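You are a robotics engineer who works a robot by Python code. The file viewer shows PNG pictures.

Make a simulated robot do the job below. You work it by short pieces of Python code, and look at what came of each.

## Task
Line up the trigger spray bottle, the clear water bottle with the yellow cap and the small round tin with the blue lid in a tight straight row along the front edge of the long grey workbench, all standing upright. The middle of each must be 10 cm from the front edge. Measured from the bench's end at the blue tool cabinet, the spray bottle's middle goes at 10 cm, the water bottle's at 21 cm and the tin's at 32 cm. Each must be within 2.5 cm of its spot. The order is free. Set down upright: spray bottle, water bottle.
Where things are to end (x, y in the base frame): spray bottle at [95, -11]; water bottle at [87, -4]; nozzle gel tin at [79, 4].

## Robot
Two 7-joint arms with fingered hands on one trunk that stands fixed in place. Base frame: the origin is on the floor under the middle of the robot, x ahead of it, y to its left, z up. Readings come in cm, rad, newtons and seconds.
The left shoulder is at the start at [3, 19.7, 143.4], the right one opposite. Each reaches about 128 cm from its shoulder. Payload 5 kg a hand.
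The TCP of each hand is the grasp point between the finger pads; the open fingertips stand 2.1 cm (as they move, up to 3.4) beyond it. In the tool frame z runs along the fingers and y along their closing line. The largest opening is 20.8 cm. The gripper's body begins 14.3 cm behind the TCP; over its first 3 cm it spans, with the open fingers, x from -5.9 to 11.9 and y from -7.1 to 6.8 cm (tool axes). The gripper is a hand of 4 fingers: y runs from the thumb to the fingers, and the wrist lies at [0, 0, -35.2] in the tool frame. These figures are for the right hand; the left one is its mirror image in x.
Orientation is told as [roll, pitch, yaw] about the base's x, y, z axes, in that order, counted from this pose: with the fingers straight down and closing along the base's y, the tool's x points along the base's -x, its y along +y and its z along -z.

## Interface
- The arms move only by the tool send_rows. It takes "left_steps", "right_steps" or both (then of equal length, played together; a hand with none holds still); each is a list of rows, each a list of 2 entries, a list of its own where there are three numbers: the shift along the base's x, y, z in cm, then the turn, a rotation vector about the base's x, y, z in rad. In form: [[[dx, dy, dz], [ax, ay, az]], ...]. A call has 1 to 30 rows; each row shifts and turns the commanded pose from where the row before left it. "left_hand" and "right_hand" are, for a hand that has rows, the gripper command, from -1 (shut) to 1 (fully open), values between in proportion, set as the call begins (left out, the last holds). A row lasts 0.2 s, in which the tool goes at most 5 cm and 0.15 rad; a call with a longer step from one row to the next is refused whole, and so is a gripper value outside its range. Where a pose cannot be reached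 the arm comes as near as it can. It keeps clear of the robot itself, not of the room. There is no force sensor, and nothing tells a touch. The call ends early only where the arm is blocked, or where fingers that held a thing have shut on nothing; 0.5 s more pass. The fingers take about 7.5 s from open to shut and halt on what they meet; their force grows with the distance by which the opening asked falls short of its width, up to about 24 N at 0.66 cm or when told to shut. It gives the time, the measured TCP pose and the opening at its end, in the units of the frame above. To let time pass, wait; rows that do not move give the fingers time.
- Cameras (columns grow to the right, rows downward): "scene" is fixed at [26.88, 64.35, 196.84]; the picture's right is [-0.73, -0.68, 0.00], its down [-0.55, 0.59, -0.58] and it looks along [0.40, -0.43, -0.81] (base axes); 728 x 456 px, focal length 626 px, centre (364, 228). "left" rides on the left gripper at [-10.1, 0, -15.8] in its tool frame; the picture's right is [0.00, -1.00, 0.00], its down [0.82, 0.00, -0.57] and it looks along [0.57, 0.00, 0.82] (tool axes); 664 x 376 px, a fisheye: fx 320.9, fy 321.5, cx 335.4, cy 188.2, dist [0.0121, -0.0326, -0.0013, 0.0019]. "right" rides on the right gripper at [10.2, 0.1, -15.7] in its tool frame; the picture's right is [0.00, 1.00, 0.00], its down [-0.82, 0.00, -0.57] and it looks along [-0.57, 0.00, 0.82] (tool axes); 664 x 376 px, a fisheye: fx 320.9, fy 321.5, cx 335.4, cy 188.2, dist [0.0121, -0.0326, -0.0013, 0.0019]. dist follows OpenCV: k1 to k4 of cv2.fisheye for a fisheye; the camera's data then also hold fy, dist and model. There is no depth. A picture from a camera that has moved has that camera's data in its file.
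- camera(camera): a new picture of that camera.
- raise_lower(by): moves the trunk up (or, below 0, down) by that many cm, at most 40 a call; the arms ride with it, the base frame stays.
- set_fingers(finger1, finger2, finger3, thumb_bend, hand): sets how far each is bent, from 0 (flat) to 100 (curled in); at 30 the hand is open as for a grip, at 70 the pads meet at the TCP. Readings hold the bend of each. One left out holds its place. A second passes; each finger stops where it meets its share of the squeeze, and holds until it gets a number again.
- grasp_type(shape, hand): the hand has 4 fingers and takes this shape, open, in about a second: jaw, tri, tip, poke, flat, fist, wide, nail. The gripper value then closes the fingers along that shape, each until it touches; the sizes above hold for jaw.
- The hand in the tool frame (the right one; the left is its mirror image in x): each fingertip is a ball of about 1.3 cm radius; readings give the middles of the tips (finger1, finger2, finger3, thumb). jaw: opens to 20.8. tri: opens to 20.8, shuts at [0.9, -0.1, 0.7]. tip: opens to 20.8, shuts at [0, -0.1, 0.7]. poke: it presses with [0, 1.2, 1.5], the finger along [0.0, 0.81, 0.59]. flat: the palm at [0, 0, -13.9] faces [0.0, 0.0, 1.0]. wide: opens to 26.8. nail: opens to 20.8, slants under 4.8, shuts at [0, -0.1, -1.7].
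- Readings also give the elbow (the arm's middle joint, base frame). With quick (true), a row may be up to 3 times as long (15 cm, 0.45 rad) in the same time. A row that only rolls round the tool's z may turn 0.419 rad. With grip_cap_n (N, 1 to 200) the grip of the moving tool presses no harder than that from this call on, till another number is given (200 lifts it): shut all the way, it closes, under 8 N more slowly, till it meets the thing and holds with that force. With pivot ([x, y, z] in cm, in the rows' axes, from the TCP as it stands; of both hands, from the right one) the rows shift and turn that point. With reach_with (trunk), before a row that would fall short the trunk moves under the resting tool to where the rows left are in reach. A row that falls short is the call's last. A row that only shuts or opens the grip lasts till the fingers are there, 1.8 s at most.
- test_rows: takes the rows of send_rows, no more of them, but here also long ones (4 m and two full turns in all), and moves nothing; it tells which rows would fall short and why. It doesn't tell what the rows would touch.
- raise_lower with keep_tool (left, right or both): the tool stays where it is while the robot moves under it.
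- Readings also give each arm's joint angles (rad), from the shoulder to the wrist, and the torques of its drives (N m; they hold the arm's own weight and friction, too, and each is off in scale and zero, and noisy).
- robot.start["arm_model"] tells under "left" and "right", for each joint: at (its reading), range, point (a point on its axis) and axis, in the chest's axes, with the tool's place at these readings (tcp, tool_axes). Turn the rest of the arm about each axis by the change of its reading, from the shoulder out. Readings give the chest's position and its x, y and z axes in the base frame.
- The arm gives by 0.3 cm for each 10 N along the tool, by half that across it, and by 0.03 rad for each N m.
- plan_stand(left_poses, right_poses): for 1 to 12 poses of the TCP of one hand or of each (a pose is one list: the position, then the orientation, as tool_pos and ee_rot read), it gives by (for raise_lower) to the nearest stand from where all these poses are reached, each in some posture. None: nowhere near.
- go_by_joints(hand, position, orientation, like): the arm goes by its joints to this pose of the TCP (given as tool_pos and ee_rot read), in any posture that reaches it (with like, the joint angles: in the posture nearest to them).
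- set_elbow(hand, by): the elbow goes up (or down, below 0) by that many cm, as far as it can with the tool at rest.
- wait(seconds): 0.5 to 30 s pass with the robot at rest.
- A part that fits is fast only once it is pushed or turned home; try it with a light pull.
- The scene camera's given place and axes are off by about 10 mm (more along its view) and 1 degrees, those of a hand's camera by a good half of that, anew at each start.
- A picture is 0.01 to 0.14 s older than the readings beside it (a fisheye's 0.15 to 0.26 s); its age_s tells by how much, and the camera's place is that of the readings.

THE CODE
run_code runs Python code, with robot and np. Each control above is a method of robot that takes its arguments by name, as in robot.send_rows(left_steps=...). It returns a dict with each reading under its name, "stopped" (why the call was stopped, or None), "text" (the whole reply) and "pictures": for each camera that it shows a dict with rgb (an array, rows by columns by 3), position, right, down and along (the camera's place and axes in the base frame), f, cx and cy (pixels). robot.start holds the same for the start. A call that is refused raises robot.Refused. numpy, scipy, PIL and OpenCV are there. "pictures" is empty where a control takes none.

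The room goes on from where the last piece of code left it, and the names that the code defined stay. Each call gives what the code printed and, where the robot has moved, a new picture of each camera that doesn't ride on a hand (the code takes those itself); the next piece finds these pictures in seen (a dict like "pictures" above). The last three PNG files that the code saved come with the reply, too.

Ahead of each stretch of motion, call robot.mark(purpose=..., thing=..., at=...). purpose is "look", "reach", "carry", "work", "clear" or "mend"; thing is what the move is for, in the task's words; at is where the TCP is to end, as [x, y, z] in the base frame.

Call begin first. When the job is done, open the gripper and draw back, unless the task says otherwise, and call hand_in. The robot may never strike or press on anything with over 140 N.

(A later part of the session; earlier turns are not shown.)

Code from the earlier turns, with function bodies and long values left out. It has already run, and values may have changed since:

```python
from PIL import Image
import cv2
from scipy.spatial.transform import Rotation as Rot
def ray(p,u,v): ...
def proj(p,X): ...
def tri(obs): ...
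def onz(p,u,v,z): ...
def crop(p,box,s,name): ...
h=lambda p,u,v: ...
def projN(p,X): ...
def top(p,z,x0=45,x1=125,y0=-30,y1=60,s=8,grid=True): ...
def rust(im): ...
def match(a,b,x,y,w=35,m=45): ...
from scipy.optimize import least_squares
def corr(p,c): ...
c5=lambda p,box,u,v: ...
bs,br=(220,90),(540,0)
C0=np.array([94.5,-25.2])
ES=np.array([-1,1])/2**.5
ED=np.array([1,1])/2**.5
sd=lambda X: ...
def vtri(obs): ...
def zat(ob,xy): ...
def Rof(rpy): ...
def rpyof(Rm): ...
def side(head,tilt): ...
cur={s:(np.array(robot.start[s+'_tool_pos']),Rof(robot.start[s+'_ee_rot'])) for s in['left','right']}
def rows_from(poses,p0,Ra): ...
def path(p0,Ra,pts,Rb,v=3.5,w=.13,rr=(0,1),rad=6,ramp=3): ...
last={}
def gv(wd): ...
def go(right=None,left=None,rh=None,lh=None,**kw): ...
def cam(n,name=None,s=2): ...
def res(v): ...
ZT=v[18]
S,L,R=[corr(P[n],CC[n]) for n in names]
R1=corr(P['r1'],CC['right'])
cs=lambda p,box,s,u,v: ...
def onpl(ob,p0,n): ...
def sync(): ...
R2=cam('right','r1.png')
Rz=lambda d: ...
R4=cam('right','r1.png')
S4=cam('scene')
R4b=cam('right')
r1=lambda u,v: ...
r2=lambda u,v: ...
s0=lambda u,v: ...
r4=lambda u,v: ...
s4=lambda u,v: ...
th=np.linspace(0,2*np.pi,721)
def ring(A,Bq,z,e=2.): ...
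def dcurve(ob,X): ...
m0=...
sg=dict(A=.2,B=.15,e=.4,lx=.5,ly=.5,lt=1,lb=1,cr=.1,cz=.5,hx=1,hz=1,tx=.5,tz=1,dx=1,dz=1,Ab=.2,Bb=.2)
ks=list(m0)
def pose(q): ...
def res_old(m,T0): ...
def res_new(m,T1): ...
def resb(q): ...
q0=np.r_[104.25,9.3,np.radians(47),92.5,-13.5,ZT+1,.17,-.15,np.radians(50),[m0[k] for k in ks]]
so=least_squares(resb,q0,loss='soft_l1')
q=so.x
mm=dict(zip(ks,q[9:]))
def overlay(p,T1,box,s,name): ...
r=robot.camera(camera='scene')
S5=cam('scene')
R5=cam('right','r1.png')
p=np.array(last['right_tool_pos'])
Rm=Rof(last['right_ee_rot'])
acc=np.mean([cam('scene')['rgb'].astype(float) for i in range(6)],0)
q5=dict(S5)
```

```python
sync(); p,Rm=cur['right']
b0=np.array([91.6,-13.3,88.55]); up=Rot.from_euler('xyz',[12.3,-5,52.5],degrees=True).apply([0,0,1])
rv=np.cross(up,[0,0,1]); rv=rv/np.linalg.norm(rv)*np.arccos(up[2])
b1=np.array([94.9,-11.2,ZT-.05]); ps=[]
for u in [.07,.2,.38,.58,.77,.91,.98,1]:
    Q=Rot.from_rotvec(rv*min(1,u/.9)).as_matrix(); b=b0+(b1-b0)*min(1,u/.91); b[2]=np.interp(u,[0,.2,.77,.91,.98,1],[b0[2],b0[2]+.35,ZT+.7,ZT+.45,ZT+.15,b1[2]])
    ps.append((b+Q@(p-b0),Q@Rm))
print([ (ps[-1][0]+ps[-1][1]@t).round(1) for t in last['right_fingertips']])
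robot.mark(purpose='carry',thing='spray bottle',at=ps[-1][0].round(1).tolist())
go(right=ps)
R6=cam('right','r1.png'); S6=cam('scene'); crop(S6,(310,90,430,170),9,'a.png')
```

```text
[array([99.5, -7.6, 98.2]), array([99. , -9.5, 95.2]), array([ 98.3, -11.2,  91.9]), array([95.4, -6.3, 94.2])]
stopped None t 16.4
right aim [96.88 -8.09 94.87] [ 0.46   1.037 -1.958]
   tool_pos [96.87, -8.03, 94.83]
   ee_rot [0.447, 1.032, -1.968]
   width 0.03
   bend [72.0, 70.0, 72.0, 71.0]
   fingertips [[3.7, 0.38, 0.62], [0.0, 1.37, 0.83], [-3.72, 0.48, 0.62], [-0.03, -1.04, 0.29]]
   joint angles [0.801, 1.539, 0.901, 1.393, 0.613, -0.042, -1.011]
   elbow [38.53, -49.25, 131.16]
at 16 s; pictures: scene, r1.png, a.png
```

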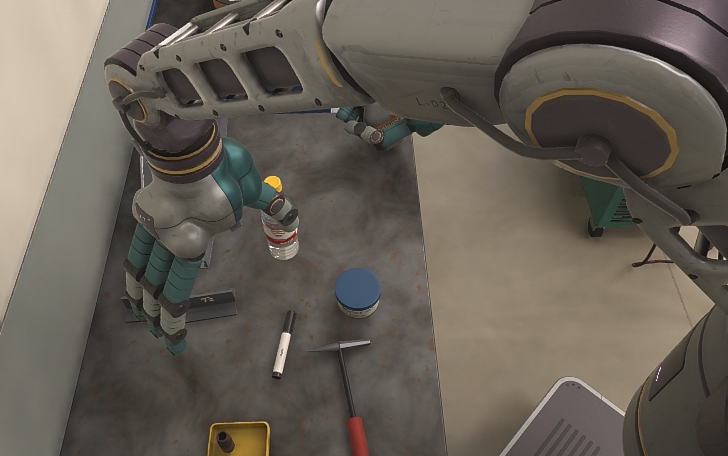

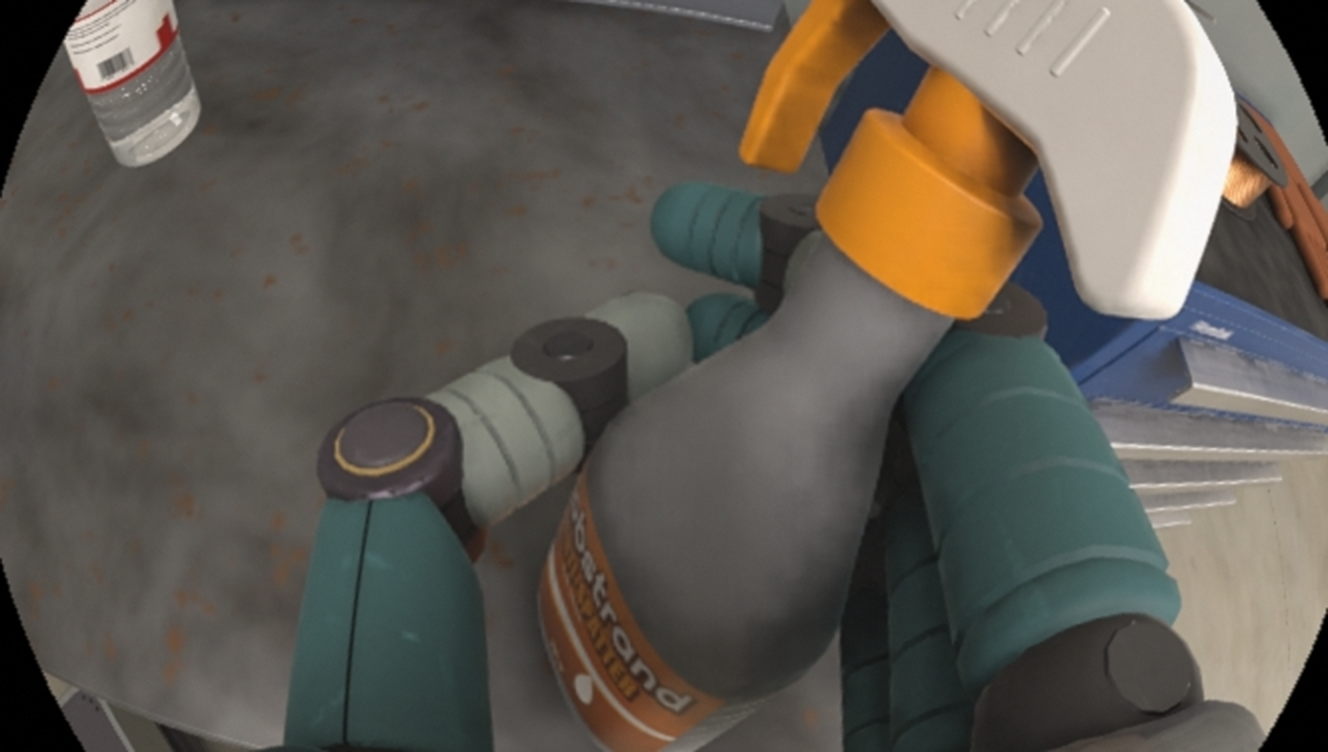

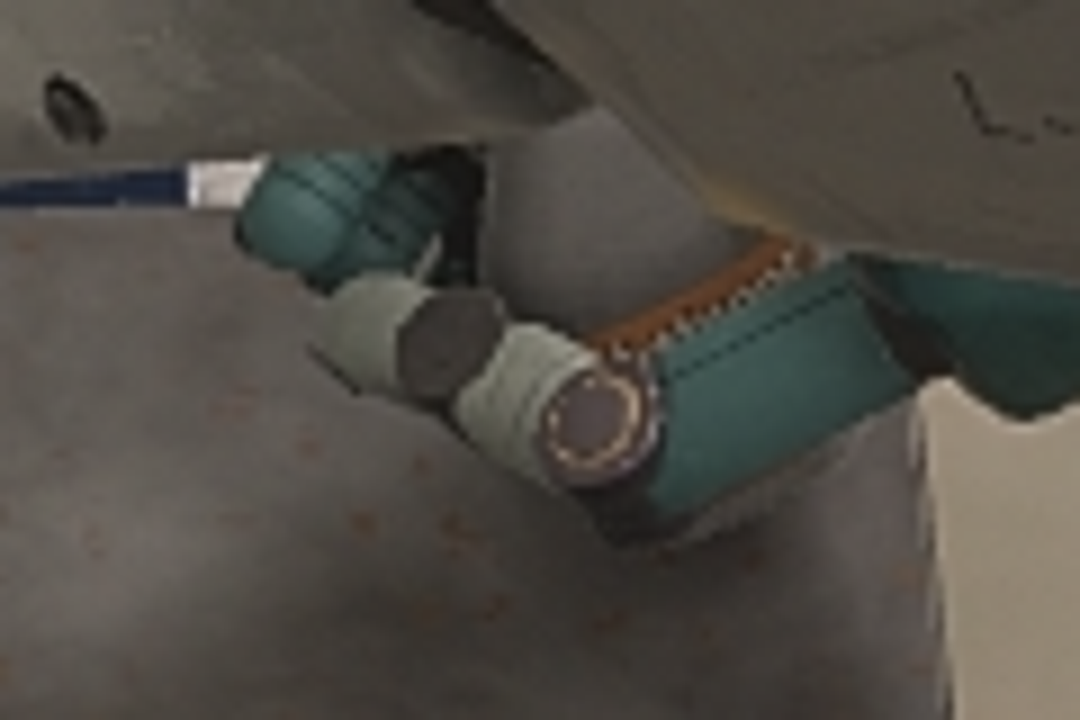

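```python
r6=lambda u,v:h(R6,u,v); s6=lambda u,v:cs(S6,(310,90),9,u,v)
def res6(q,ws=.5):
    m=mm;T1=pose(q); pt=lambda ob,X:list(proj(ob[0],X)-np.array(ob[1:])); r=[]
    r+=pt(r6(725,703),T1([-m['lx'],m['ly'],m['lt']]))+pt(r6(583,688),T1([m['dx'],2.63,m['dz']]))+[x/2 for x in pt(r6(768,162),T1([m['tx'],0,m['tz']]))]
    c=T1(ring(m['cr'],m['cr'],m['cz'])); r+=[dcurve(r6(*uv),c) for uv in[(817,210),(835,245),(880,281),(930,308),(975,319)]]
    c=T1(ring(m['A'],m['B'],m['lt'],m['e'])); r+=[dcurve(r6(*uv),c) for uv in[(585,480),(598,560),(630,630),(680,682)]]+[ws*dcurve(s6(*uv),c) for uv in[(585,340),(700,282),(765,238)]]
    c=T1(ring(m['A'],m['B'],m['lb'],m['e'])); r+=[dcurve(r6(*uv),c) for uv in[(541,600),(560,680),(600,740)]]
    c=T1(ring(m['Ab'],m['Bb'],.15,m['e'])); r+=[ws*dcurve(s6(*uv),c) for uv in[(660,545),(740,522),(810,470)]]
    return r
for ws in [0,.7]:
    so=least_squares(res6,[92,-12,ZT+1,.3,.1,np.radians(75)],loss='soft_l1',args=(ws,)); q6=so.x; T6=pose(q6)
    base=T6(ring(mm['Ab'],mm['Bb'],0,mm['e'])); up=T6([0,0,1])-q6[:3]
    print(q6[:3].round(2),sd(q6),np.degrees(q6[3:]).round(1),so.cost,'low',base[base[:,2].argmin()].round(2),'up',up.round(2),np.degrees(np.arccos(up[2])),np.degrees(np.arctan2(up[1],up[0])))
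    print(np.round(so.fun,1))
overlay(R6,T6,(220,0,640,376),3,'b.png'); overlay(S6,T6,(310,90,430,170),7,'a.png')
p=np.array(last['right_tool_pos']);Rm=Rof(last['right_ee_rot']); print(Rm.round(2))
for z in[0,4,7,10,13,16,20]: print(z,T6([0,0,z]).round(1),((T6([0,0,z])-p)@Rm).round(1))
R7=cam('right','r1.png')
```

```text
[ 90.38 -14.12  89.21] [10.8  4.9] [15.6 16.4 69.2] 4.901027920234033 low [ 92.78 -11.82  87.91] up [0.35 0.16 0.92] 22.498338019405015 24.50528542454379
[ 0.2  0.5 -0.8 -0.7 -3.5  0.  -0.5  0.6  0.2 -0.2 -0.4  0.6 -0.4  1.5
  0.2  0.  -0.  -0.   0.4 -0.1 -0.5  0.   0.  -0. ]
[ 90.37 -14.11  89.2 ] [10.8  4.9] [15.7 16.4 69.3] 5.464461618303517 low [ 92.78 -11.82  87.9 ] up [0.35 0.16 0.92] 22.51740907346664 24.468424136114884
[ 0.2  0.4 -0.8 -0.7 -3.5  0.1 -0.5  0.6  0.2 -0.3 -0.4  0.5 -0.4  1.5
  0.2  0.  -0.5 -0.4  0.4 -0.1 -0.5  0.6  0.4 -0.4]
[[ 0.2   0.69  0.7 ]
 [ 0.47 -0.69  0.55]
 [ 0.86  0.22 -0.46]]
0 [ 90.4 -14.1  89.2] [-9.  -1.5 -5.3]
4 [ 91.8 -13.5  92.9] [-5.2 -0.2 -5.6]
7 [ 92.8 -13.   95.7] [-2.4  0.8 -5.9]
10 [ 93.9 -12.5  98.4] [ 0.4  1.8 -6.2]
13 [ 94.9 -12.1 101.2] [ 3.2  2.8 -6.5]
16 [ 96.  -11.6 104. ] [ 6.   3.8 -6.8]
20 [ 97.3 -10.9 107.7] [ 9.7  5.2 -7.2]
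at 16 s; pictures: b.png, a.png, r1.png
```

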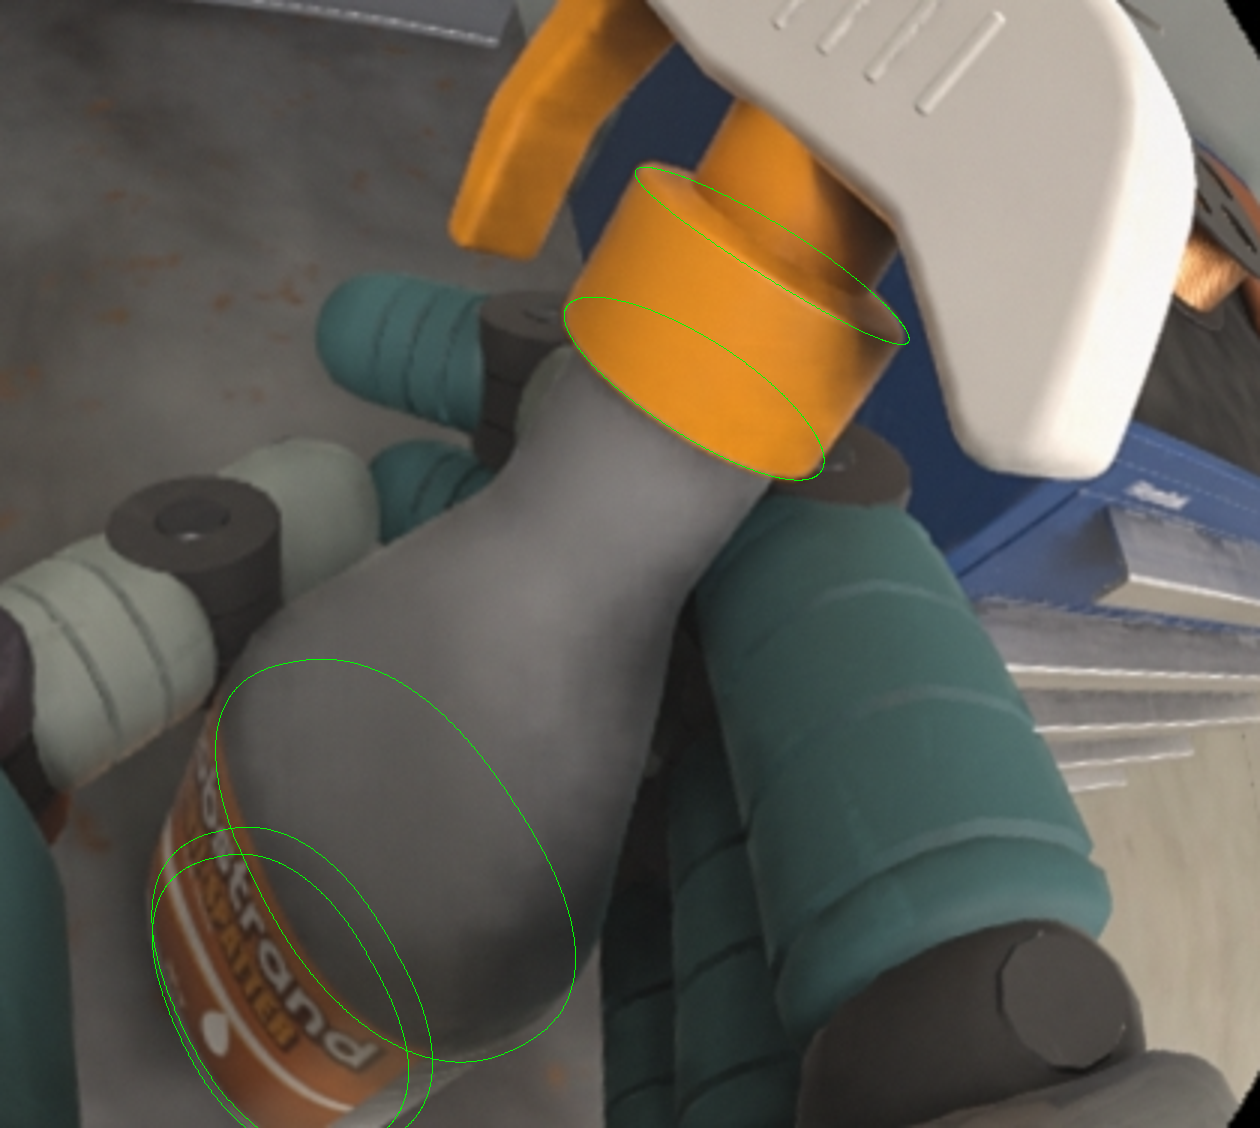

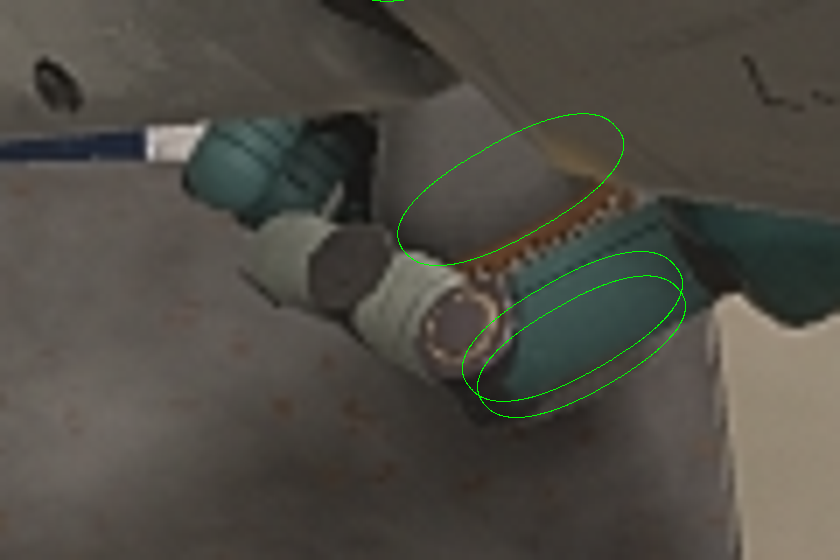

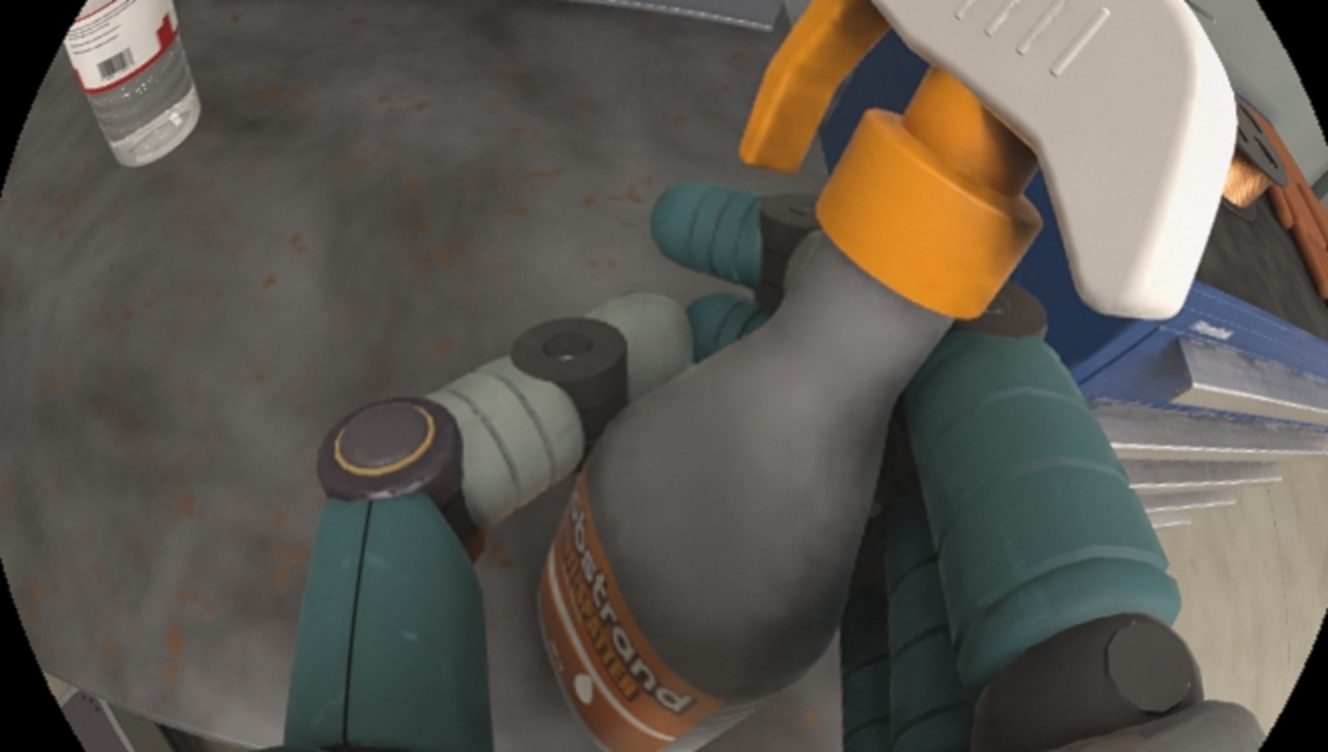

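```python
sync(); p,Rm=cur['right']
pv=np.array([92.78,-11.82,87.9]); rv=np.cross(up,[0,0,1]); rv=rv/np.linalg.norm(rv)*np.radians(19)
ps=[(pv+Rot.from_rotvec(rv*u).apply(p-pv),Rot.from_rotvec(rv*u).as_matrix()@Rm) for u in [.04,.11,.2,.3,.4,.5,.6,.7,.8,.89,.96,1]]
pe,Re=ps[-1]; print(pe,Re.round(2))
for t in [[-3.7,.5,.6],[-5.4,3,-1],[-1.7,-7,-5.5],[-6.3,-7,-14],[-6.3,0,-14],[0,0,-35]]: X=pe+Re@t; print(t,X.round(1),sd(X))
print(robot.test_rows(right_steps=rows_from(ps,p,Rm))['text'])
```

```text
[94.55399672 -9.08392245 96.17550091] [[-0.07  0.61  0.79]
 [ 0.35 -0.73  0.59]
 [ 0.93  0.32 -0.16]]
[-3.7, 0.5, 0.6] [ 95.6 -10.4  92.8] [ 9.7 11.3]
[-5.4, 3, -1] [ 96.  -13.7  92.2] [7.1 9.1]
[-1.7, -7, -5.5] [86.1 -7.8 93.2] [18.2  6.3]
[-6.3, -7, -14] [ 79.7 -14.4  90.2] [18.1 -2.9]
[-6.3, 0, -14] [ 83.9 -19.5  92.5] [11.5 -3.5]
[0, 0, -35] [ 66.8 -29.7 101.7] [ 16.4 -22.8]
every row is in reach
right fingertips at the last pose, as now bent (base frame): [[95.0, -7.7, 99.6], [96.1, -9.6, 96.4], [95.7, -10.3, 92.7], [94.1, -8.2, 95.8]]
at 16 s; pictures: scene
```

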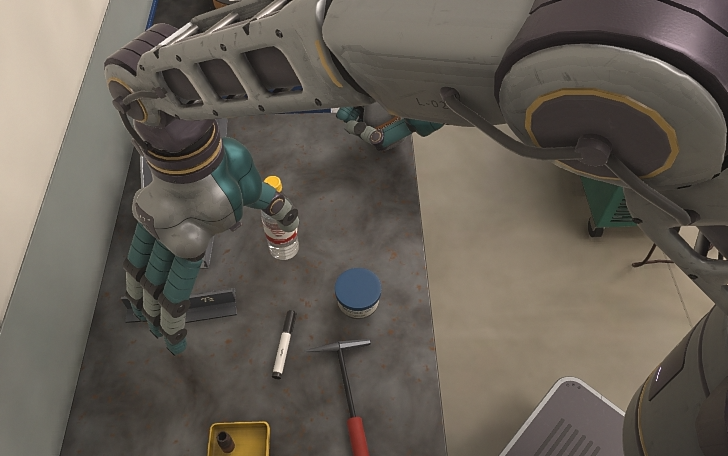

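```python
robot.mark(purpose='mend',thing='spray bottle',at=pe.round(1).tolist())
go(right=ps)
R7=cam('right','r1.png'); S7=cam('scene'); crop(S7,(320,90,440,170),9,'a.png')
```

```text
stopped None t 19.3
right aim [94.55 -9.08 96.18] [ 1.115  1.206 -1.36 ]
   tool_pos [94.64, -9.18, 96.05]
   ee_rot [1.131, 1.204, -1.347]
   width 0.0
   bend [73.0, 70.0, 72.0, 72.0]
   fingertips [[3.66, 0.24, 0.77], [-0.06, 1.26, 0.94], [-3.68, 0.31, 0.7], [0.07, -1.0, 0.26]]
   joint angles [1.059, 1.883, 1.183, 1.389, 0.333, 0.127, -1.274]
   elbow [28.7, -49.35, 115.26]
at 19 s; pictures: scene, r1.png, a.png
```

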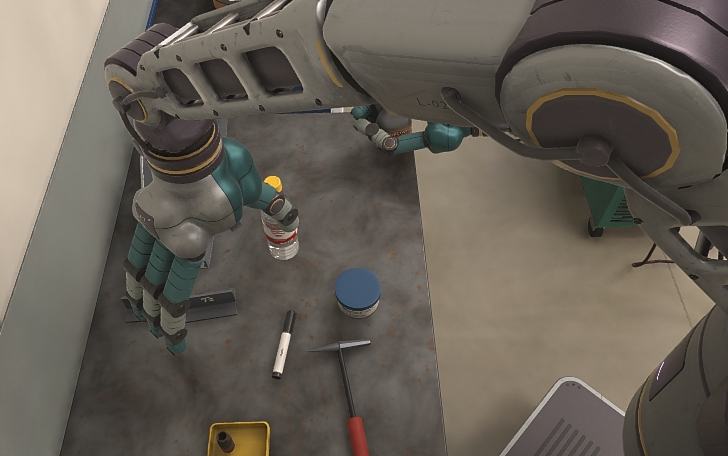

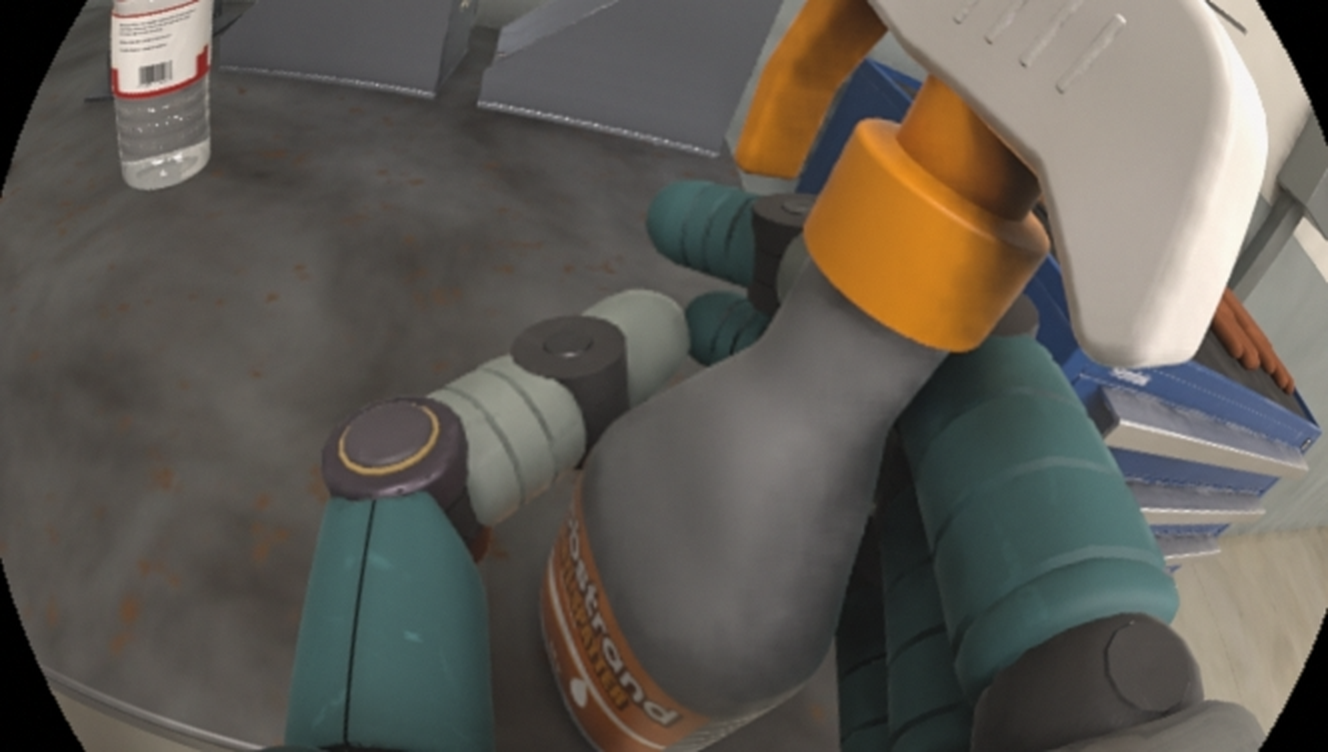

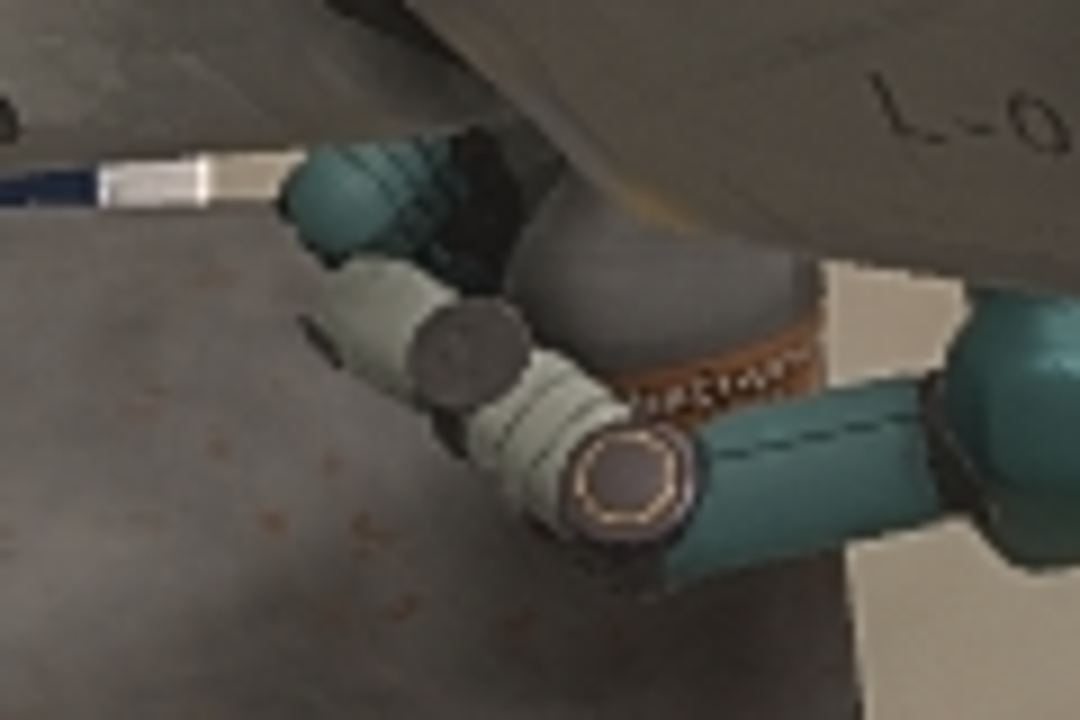

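```python
R7=cam('right','r1.png')
def fitspray(pic,pts,collar,ltop,lbot,q0):
    f=lambda uv:h(pic,*uv); m=mm
    MP=dict(corner=[-m['lx'],m['ly'],m['lt']],drop=[m['dx'],2.63,m['dz']],trig=[m['tx'],0,m['tz']],cornerb=[-m['lx'],m['ly'],m['lb']])
    def rs(q):
        T1=pose(q); r=[]
        for k,uv in pts.items(): r+=list((proj(pic,T1(MP[k]))-np.array(f(uv)[1:]))*(.3 if k=='trig' else 1))
        for c,us in[(ring(m['cr'],m['cr'],m['cz']),collar),(ring(m['A'],m['B'],m['lt'],m['e']),ltop),(ring(m['A'],m['B'],m['lb'],m['e']),lbot)]: r+=[dcurve(f(uv),T1(c)) for uv in us]
        return r
    so=least_squares(rs,q0,loss='soft_l1'); q=so.x; print(q[:3].round(2),sd(q),np.degrees(q[3:]).round(1),so.cost); return q
q7=fitspray(R7,dict(corner=(711,717),drop=(578,692),trig=(768,168)),[(804,235),(825,277),(870,316),(920,343),(965,352)],[(582,490),(592,570),(622,640),(668,695)],[(541,600),(556,680),(592,740)],[90.2,-14.2,ZT,0,0,1.2])
```

```text
[ 90.27 -14.36  87.85] [10.7  4.7] [ 0.3  1.3 65.2] 3.7156761066295276
at 19 s; pictures: r1.png
```

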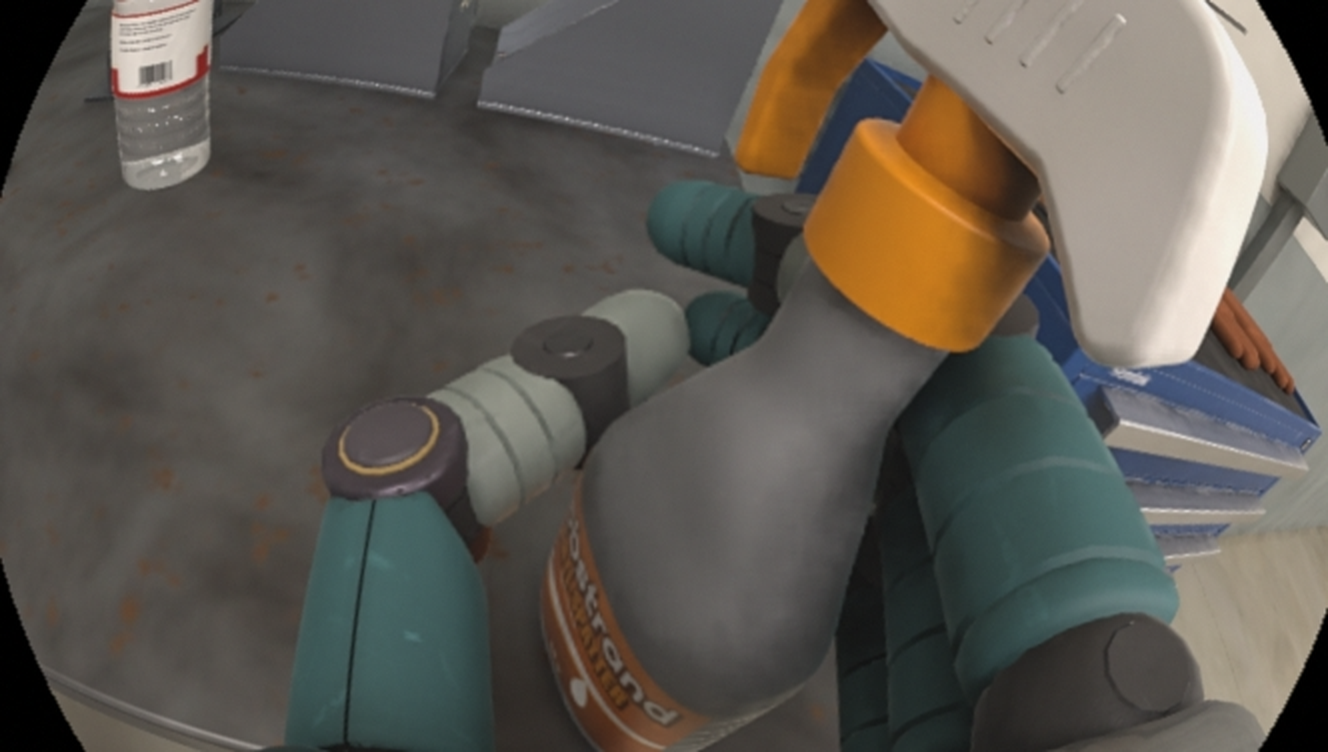

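```python
sync(); p,Rm=cur['right']
Rg=side(65,8); f=np.array([np.cos(np.radians(65)),np.sin(np.radians(65)),0]); c=np.array([90.27,-14.36,ZT])
A=c+5.8*f+[0,0,6.2]; G=c-.95*f+[0,0,5.95]
rv=Rot.from_matrix(Rg@Rm.T).as_rotvec()
ps=[(p+(A-p)*u,Rot.from_rotvec(rv*u).as_matrix()@Rm) for u in [0,.01,.03,.07,.14,.23,.34,.46,.58,.7,.82,.92,1]]
ps+=[(A+(G-A)*u,Rg) for u in [.12,.3,.52,.74,.91,1]]
t=robot.test_rows(right_steps=rows_from(ps+[(G+[4.55,3,0],Rg)],p,Rm))['text']; print(t)
if t.startswith('every row'):
    robot.mark(purpose='mend',thing='spray bottle',at=G.round(1).tolist())
    go(right=ps,rh=gv(8))
    R8=cam('right','r1.png'); S8=cam('scene'); crop(S8,(340,90,460,170),9,'a.png')
```

```text
every row is in reach
right fingertips at the last pose, as now bent (base frame): [[95.1, -11.1, 97.4], [95.9, -11.8, 93.7], [94.7, -12.0, 90.1], [93.6, -11.4, 93.8]]
stopped None t 25.0
right aim [ 89.87 -15.22  93.81] [ 0.     1.431 -2.007]
   tool_pos [89.86, -15.02, 93.93]
   ee_rot [-0.007, 1.43, -2.016]
   width 7.98
   bend [55.0, 55.0, 55.0, 55.0]
   fingertips [[3.65, 5.28, 0.85], [0.0, 5.34, 0.81], [-3.72, 5.28, 0.83], [-0.01, -5.48, 0.63]]
   joint angles [0.78, 1.669, 0.73, 0.789, 0.396, 1.049, -0.67]
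   elbow [38.42, -46.59, 125.61]
at 25 s; pictures: scene, r1.png, a.png
```

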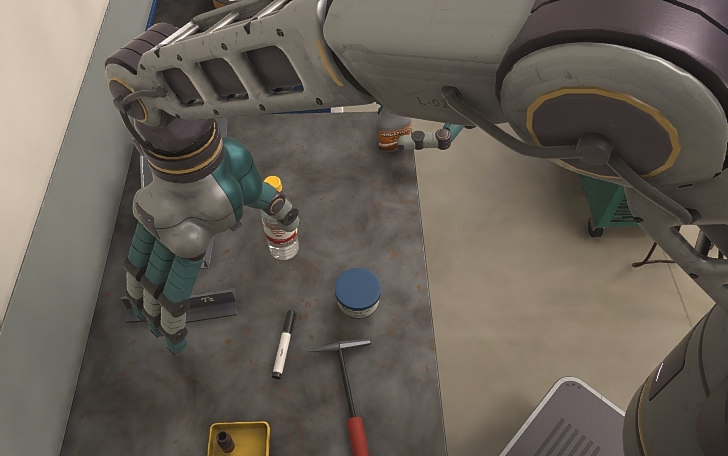

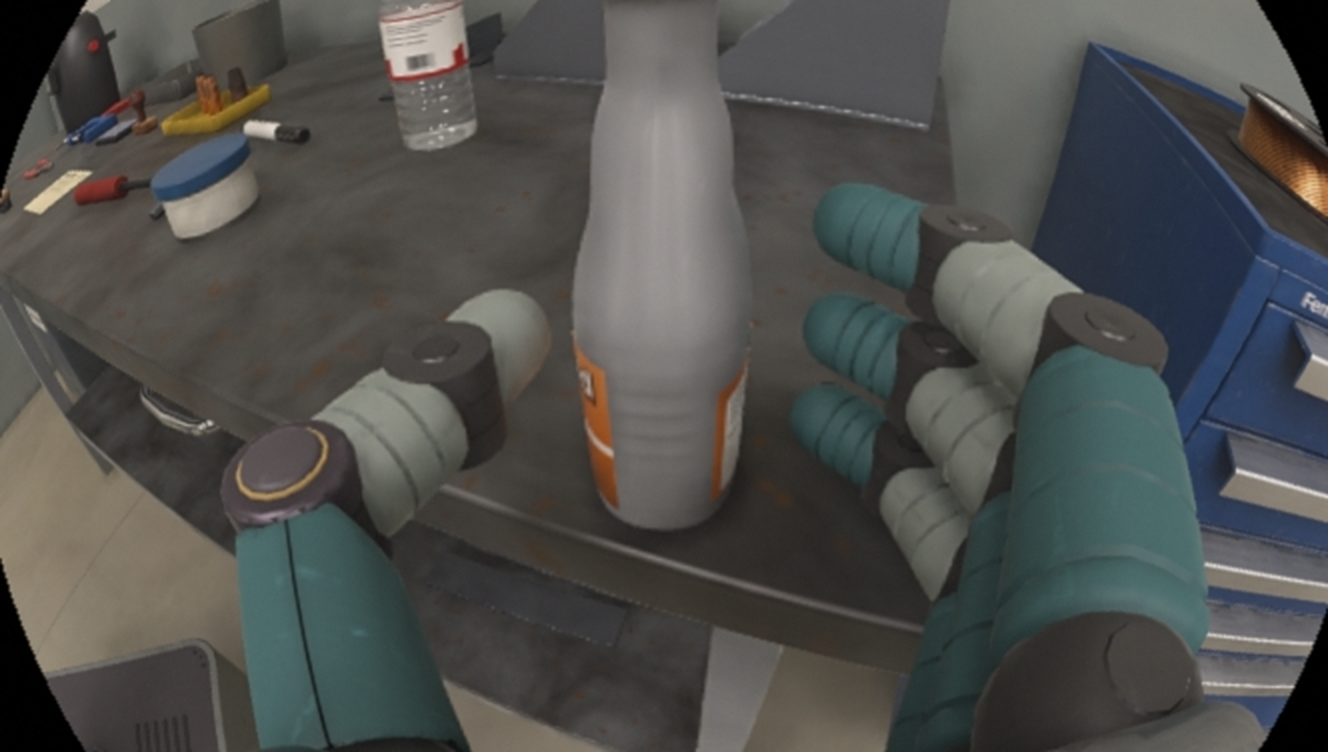

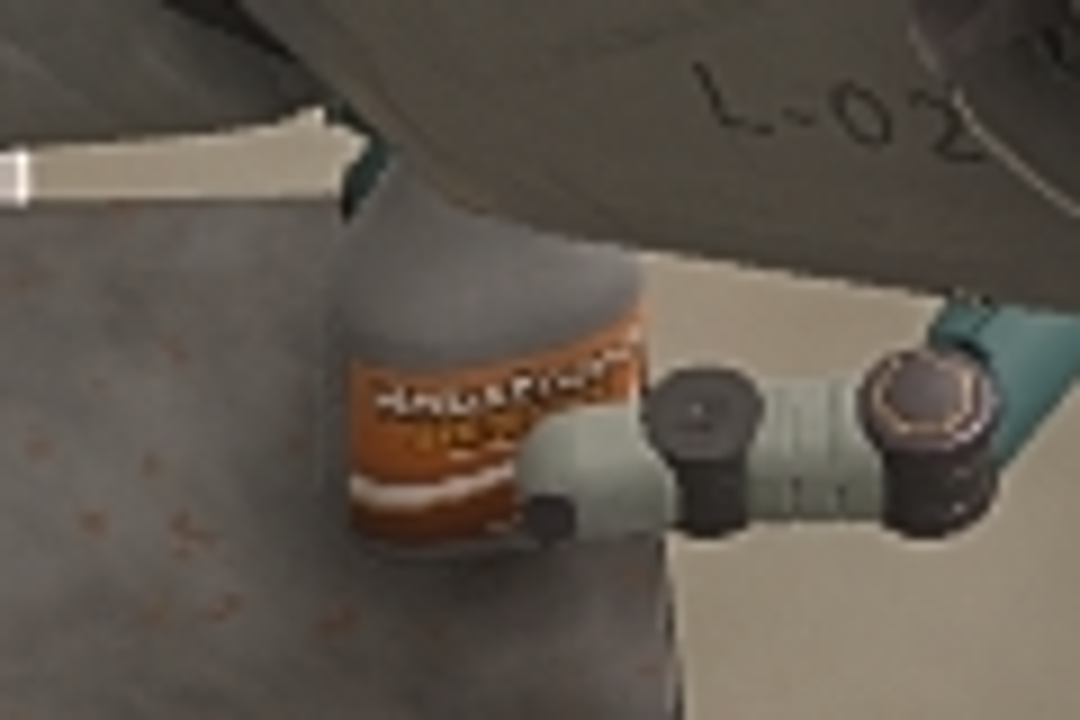

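```python
def fitup(pic,ltop,lbot,rbot,base,q0):
    m=mm
    def rs(q):
        T1=pose(np.r_[q[0],q[1],ZT+q[3],0,0,q[2]]); r=[q[3]/.15]
        for uv,X in[(ltop,[-m['lx'],m['ly'],m['lt']]),(lbot,[-m['lx'],m['ly'],m['lb']]),(rbot,[-m['lx'],-m['ly'],m['lb']+.3])]: r+=list(proj(pic,T1(X))-np.array(h(pic,*uv)[1:]))
        r+=[dcurve(h(pic,*uv),T1(ring(m['Ab'],m['Bb'],.15,m['e']))) for uv in base]+[(q[2]-q0[2])/.03]
        return r
    so=least_squares(rs,q0); print(so.x.round(2),so.cost); return so.x
q8=fitup(R8,(604,372),(618,508),(711,503),[(625,521),(668,530),(705,518)],[90.27,-14.36,np.radians(66),0])
sync(); p,Rm=cur['right']; print((np.r_[q8[:2],p[2]]-p)@Rm)
print(proj(S8,p+Rm@last['right_fingertips'][3])*9-np.array([340,90])*9+4.5,proj(S8,np.r_[q8[:2],p[2]])*9-np.array([340,90])*9+4.5)
```

```text
[ 9.024e+01 -1.384e+01  1.140e+00  2.000e-02] 0.96904514729963
[ 0.17290625 -0.15596925  1.22105547]
[592.17350516 468.81759649] [483.83104829 328.37194414]
at 25 s; pictures: none, as the robot has not moved
```

```python
p2=p+.22*f-.2*Rm[:,1]+[0,0,-.1]
go(right=[(p2,Rm)]*9,rh=gv(4.3),grip_cap_n=14)
R9=cam('right','r1.png')
```

```text
stopped None t 26.8
right aim [ 89.77 -14.74  93.83] [-0.007  1.43  -2.016]
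   tool_pos [89.67, -14.76, 93.79]
   ee_rot [0.004, 1.429, -2.003]
   width 4.73
   bend [62.0, 61.0, 61.0, 61.0]
   fingertips [[3.73, 3.37, 0.83], [-0.03, 3.61, 0.8], [-3.73, 3.68, 0.82], [-0.01, -3.79, 0.5]]
   joint angles [0.784, 1.665, 0.73, 0.803, 0.396, 1.038, -0.677]
   elbow [38.34, -46.51, 125.19]
at 27 s; pictures: scene, r1.png
```

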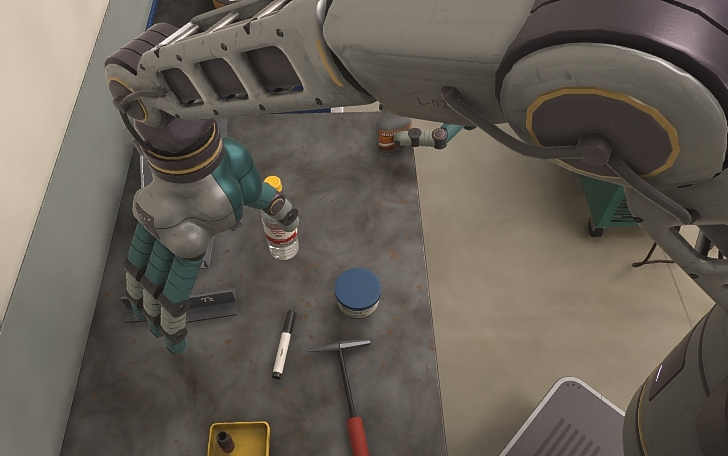

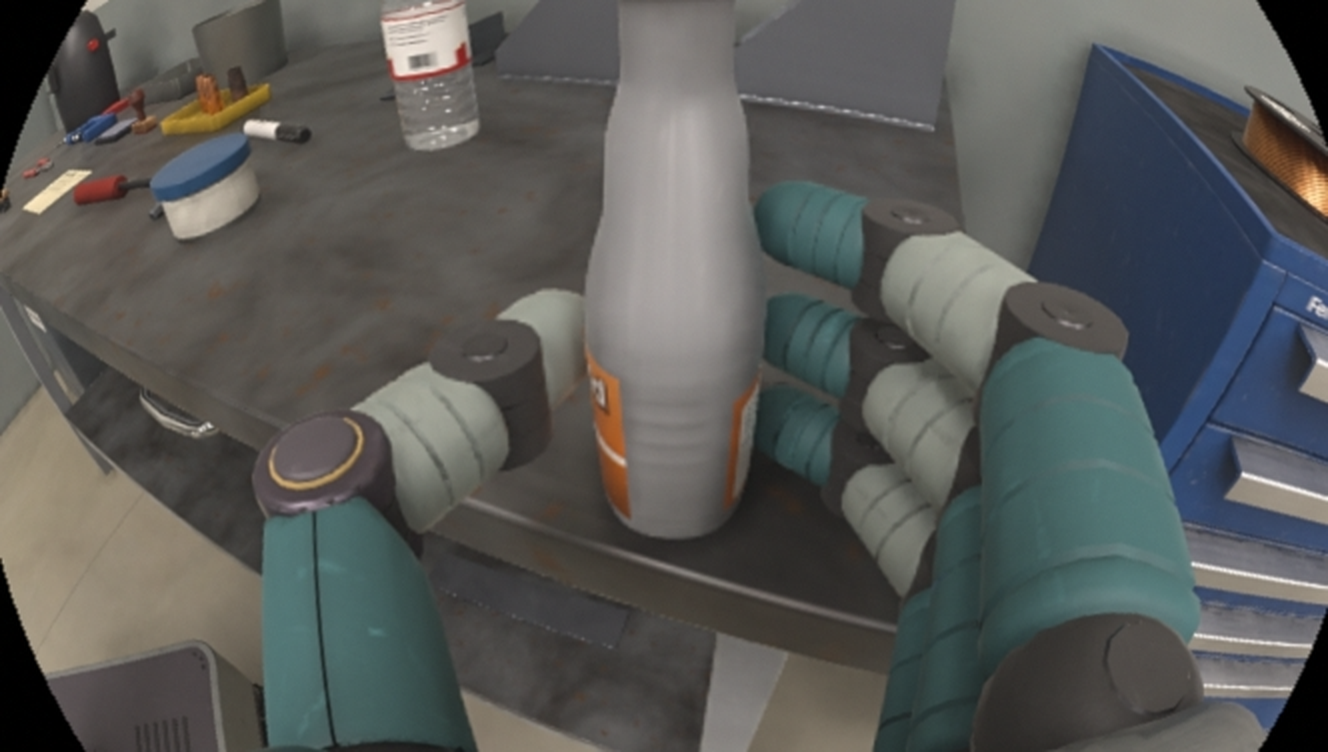

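```python
sync(); p,Rm=cur['right']; b0=np.array([90.24,-13.88,0]); b1=np.array([94.9,-11.3,0]); ps=[]
for u,dz in [(0,.4),(.04,.9),(.16,1.1),(.38,1.1),(.62,1.1),(.84,1.1),(.96,.9),(1,.45),(1,.1),(1,-.05)]:
    Q=Rz(-15*u); ps.append((b0+(b1-b0)*u+Q@(p-b0)+[0,0,dz],Q@Rm))
robot.mark(purpose='carry',thing='spray bottle',at=ps[-1][0].round(1).tolist())
go(right=ps)
R10=cam('right','r1.png'); S10=cam('scene'); crop(S10,(320,90,440,170),9,'a.png')
```

```text
stopped None t 29.0
right aim [ 94.12 -12.    93.74] [ 0.004  1.429 -2.265]
   tool_pos [94.25, -11.98, 93.71]
   ee_rot [-0.005, 1.432, -2.276]
   width 4.73
   bend [62.0, 61.0, 61.0, 61.0]
   fingertips [[3.73, 3.37, 0.83], [-0.03, 3.61, 0.8], [-3.73, 3.68, 0.82], [-0.01, -3.79, 0.5]]
   joint angles [0.878, 1.691, 0.873, 1.072, 0.511, 0.623, -0.845]
   elbow [35.82, -48.88, 123.7]
at 29 s; pictures: scene, r1.png, a.png
```

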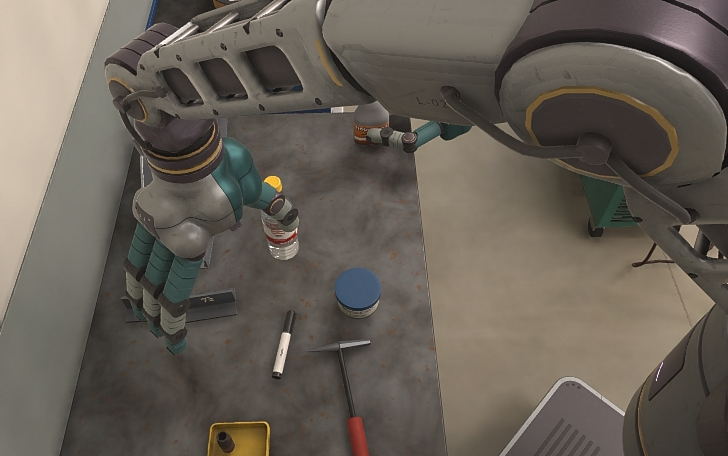

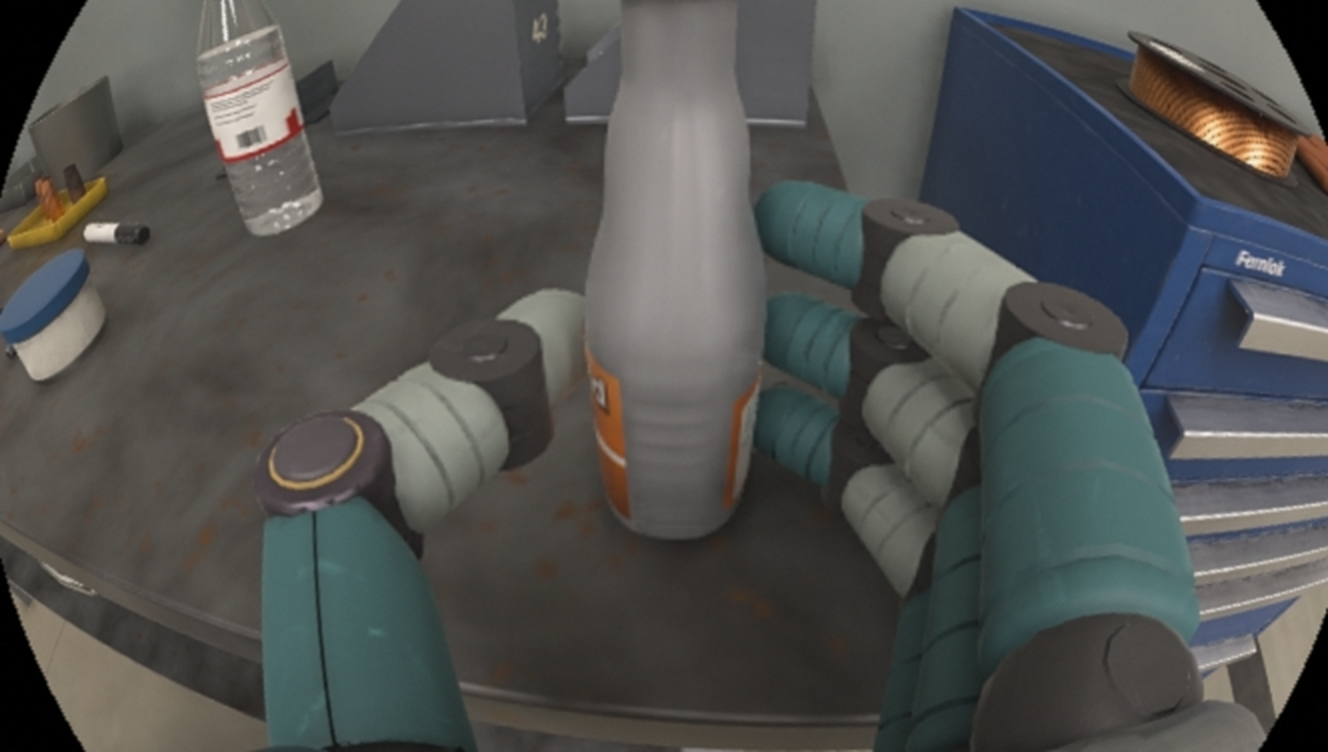

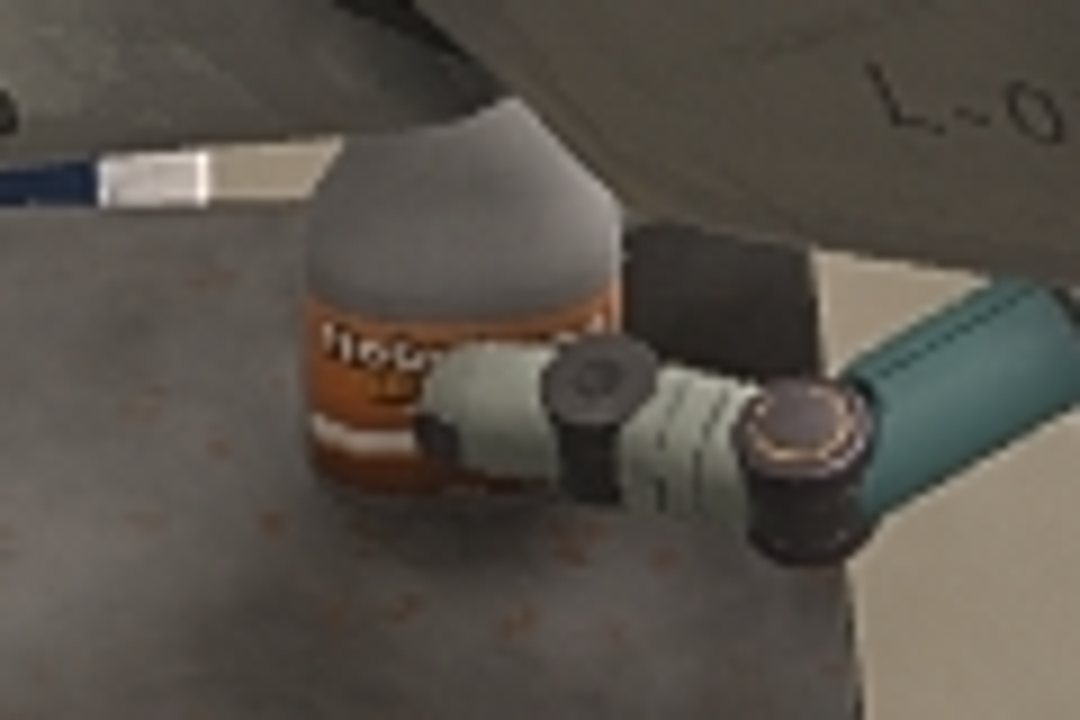

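```python
sync(); p,Rm=cur['right']
xy=lambda s,d,z:np.r_[C0+s*ES+d*ED,ZT+z]
WB=np.array([87.3,23.28,ZT]); Rw=side(52,8); fw=np.array([np.cos(np.radians(52)),np.sin(np.radians(52)),0])
Gw=WB-.75*fw+[0,0,9]; prew=Gw-11*Rw[:,2]
mv=path(p,Rm,[xy(9.8,.8,8),xy(28,.8,10.5),prew],Rw,v=4,rad=5)
k=5
chk=mv+[(Gw,Rw),(Gw+[0,0,3],Rw),(np.array([86.3,-3.7,ZT+12]),side(10,8)),(np.array([86.3,-3.7,ZT+9]),side(10,8)),(np.array([78,-5,ZT+11]),side(10,8))]
t=robot.test_rows(right_steps=rows_from(chk,p,Rm))['text']; print(t,len(mv),[sd(m[0]).tolist() for m in mv])
if t.startswith('every row'):
    robot.mark(purpose='clear',thing='spray bottle',at=xy(9.8,.8,8).round(1).tolist())
    go(right=[(p,Rm)]*4+path(p,Rm,[xy(9.6,3.5,7.2),xy(11,1,8)],Rm,v=3,rad=2,ramp=2),rh=gv(10.5))
    robot.mark(purpose='reach',thing='water bottle',at=Gw.round(1).tolist())
    R11=cam('right','a.png')
    go(right=path(*cur['right'],[xy(29,.5,10.5),prew],Rw,v=4.5,rad=7,ramp=2))
    R12=cam('right','r1.png')
```

```text
every row is in reach
right fingertips at the last pose, as now bent (base frame): [[79.8, -8.2, 102.4], [79.3, -8.5, 98.7], [78.8, -8.6, 95.1], [77.8, -1.2, 98.8]] 14 [[9.6, 8.0], [9.6, 5.6], [10.6, 2.3], [13.8, 0.9], [17.4, 0.8], [21.0, 0.8], [24.7, 0.9], [28.0, 2.3], [30.5, 5.0], [32.3, 8.1], [34.2, 11.3], [36.1, 14.5], [37.3, 16.6], [38.0, 17.6]]
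stopped None t 32.3
right aim [ 87.43 -16.71  95.86] [-0.005  1.432 -2.276]
   tool_pos [87.33, -16.73, 95.68]
   ee_rot [0.002, 1.429, -2.275]
   width 10.42
   bend [50.0, 50.0, 50.0, 50.0]
   fingertips [[3.67, 6.48, 0.96], [-0.02, 6.58, 0.88], [-3.63, 6.51, 0.88], [-0.04, -6.82, 0.67]]
   joint angles [1.056, 1.604, 0.876, 1.318, 0.508, 0.569, -0.899]
   elbow [29.4, -55.8, 125.65]
stopped None t 35.4
right aim [80.13 14.11 98.39] [ 0.     1.431 -2.234]
   tool_pos [80.05, 13.92, 98.32]
   ee_rot [0.007, 1.428, -2.224]
   width 10.43
   bend [50.0, 50.0, 50.0, 50.0]
   fingertips [[3.67, 6.48, 0.96], [-0.02, 6.58, 0.88], [-3.63, 6.51, 0.88], [-0.04, -6.82, 0.67]]
   joint angles [1.019, 1.957, 1.08, 1.669, 0.424, -0.002, -1.131]
   elbow [28.98, -45.69, 112.78]
at 35 s; pictures: scene, a.png, r1.png
```

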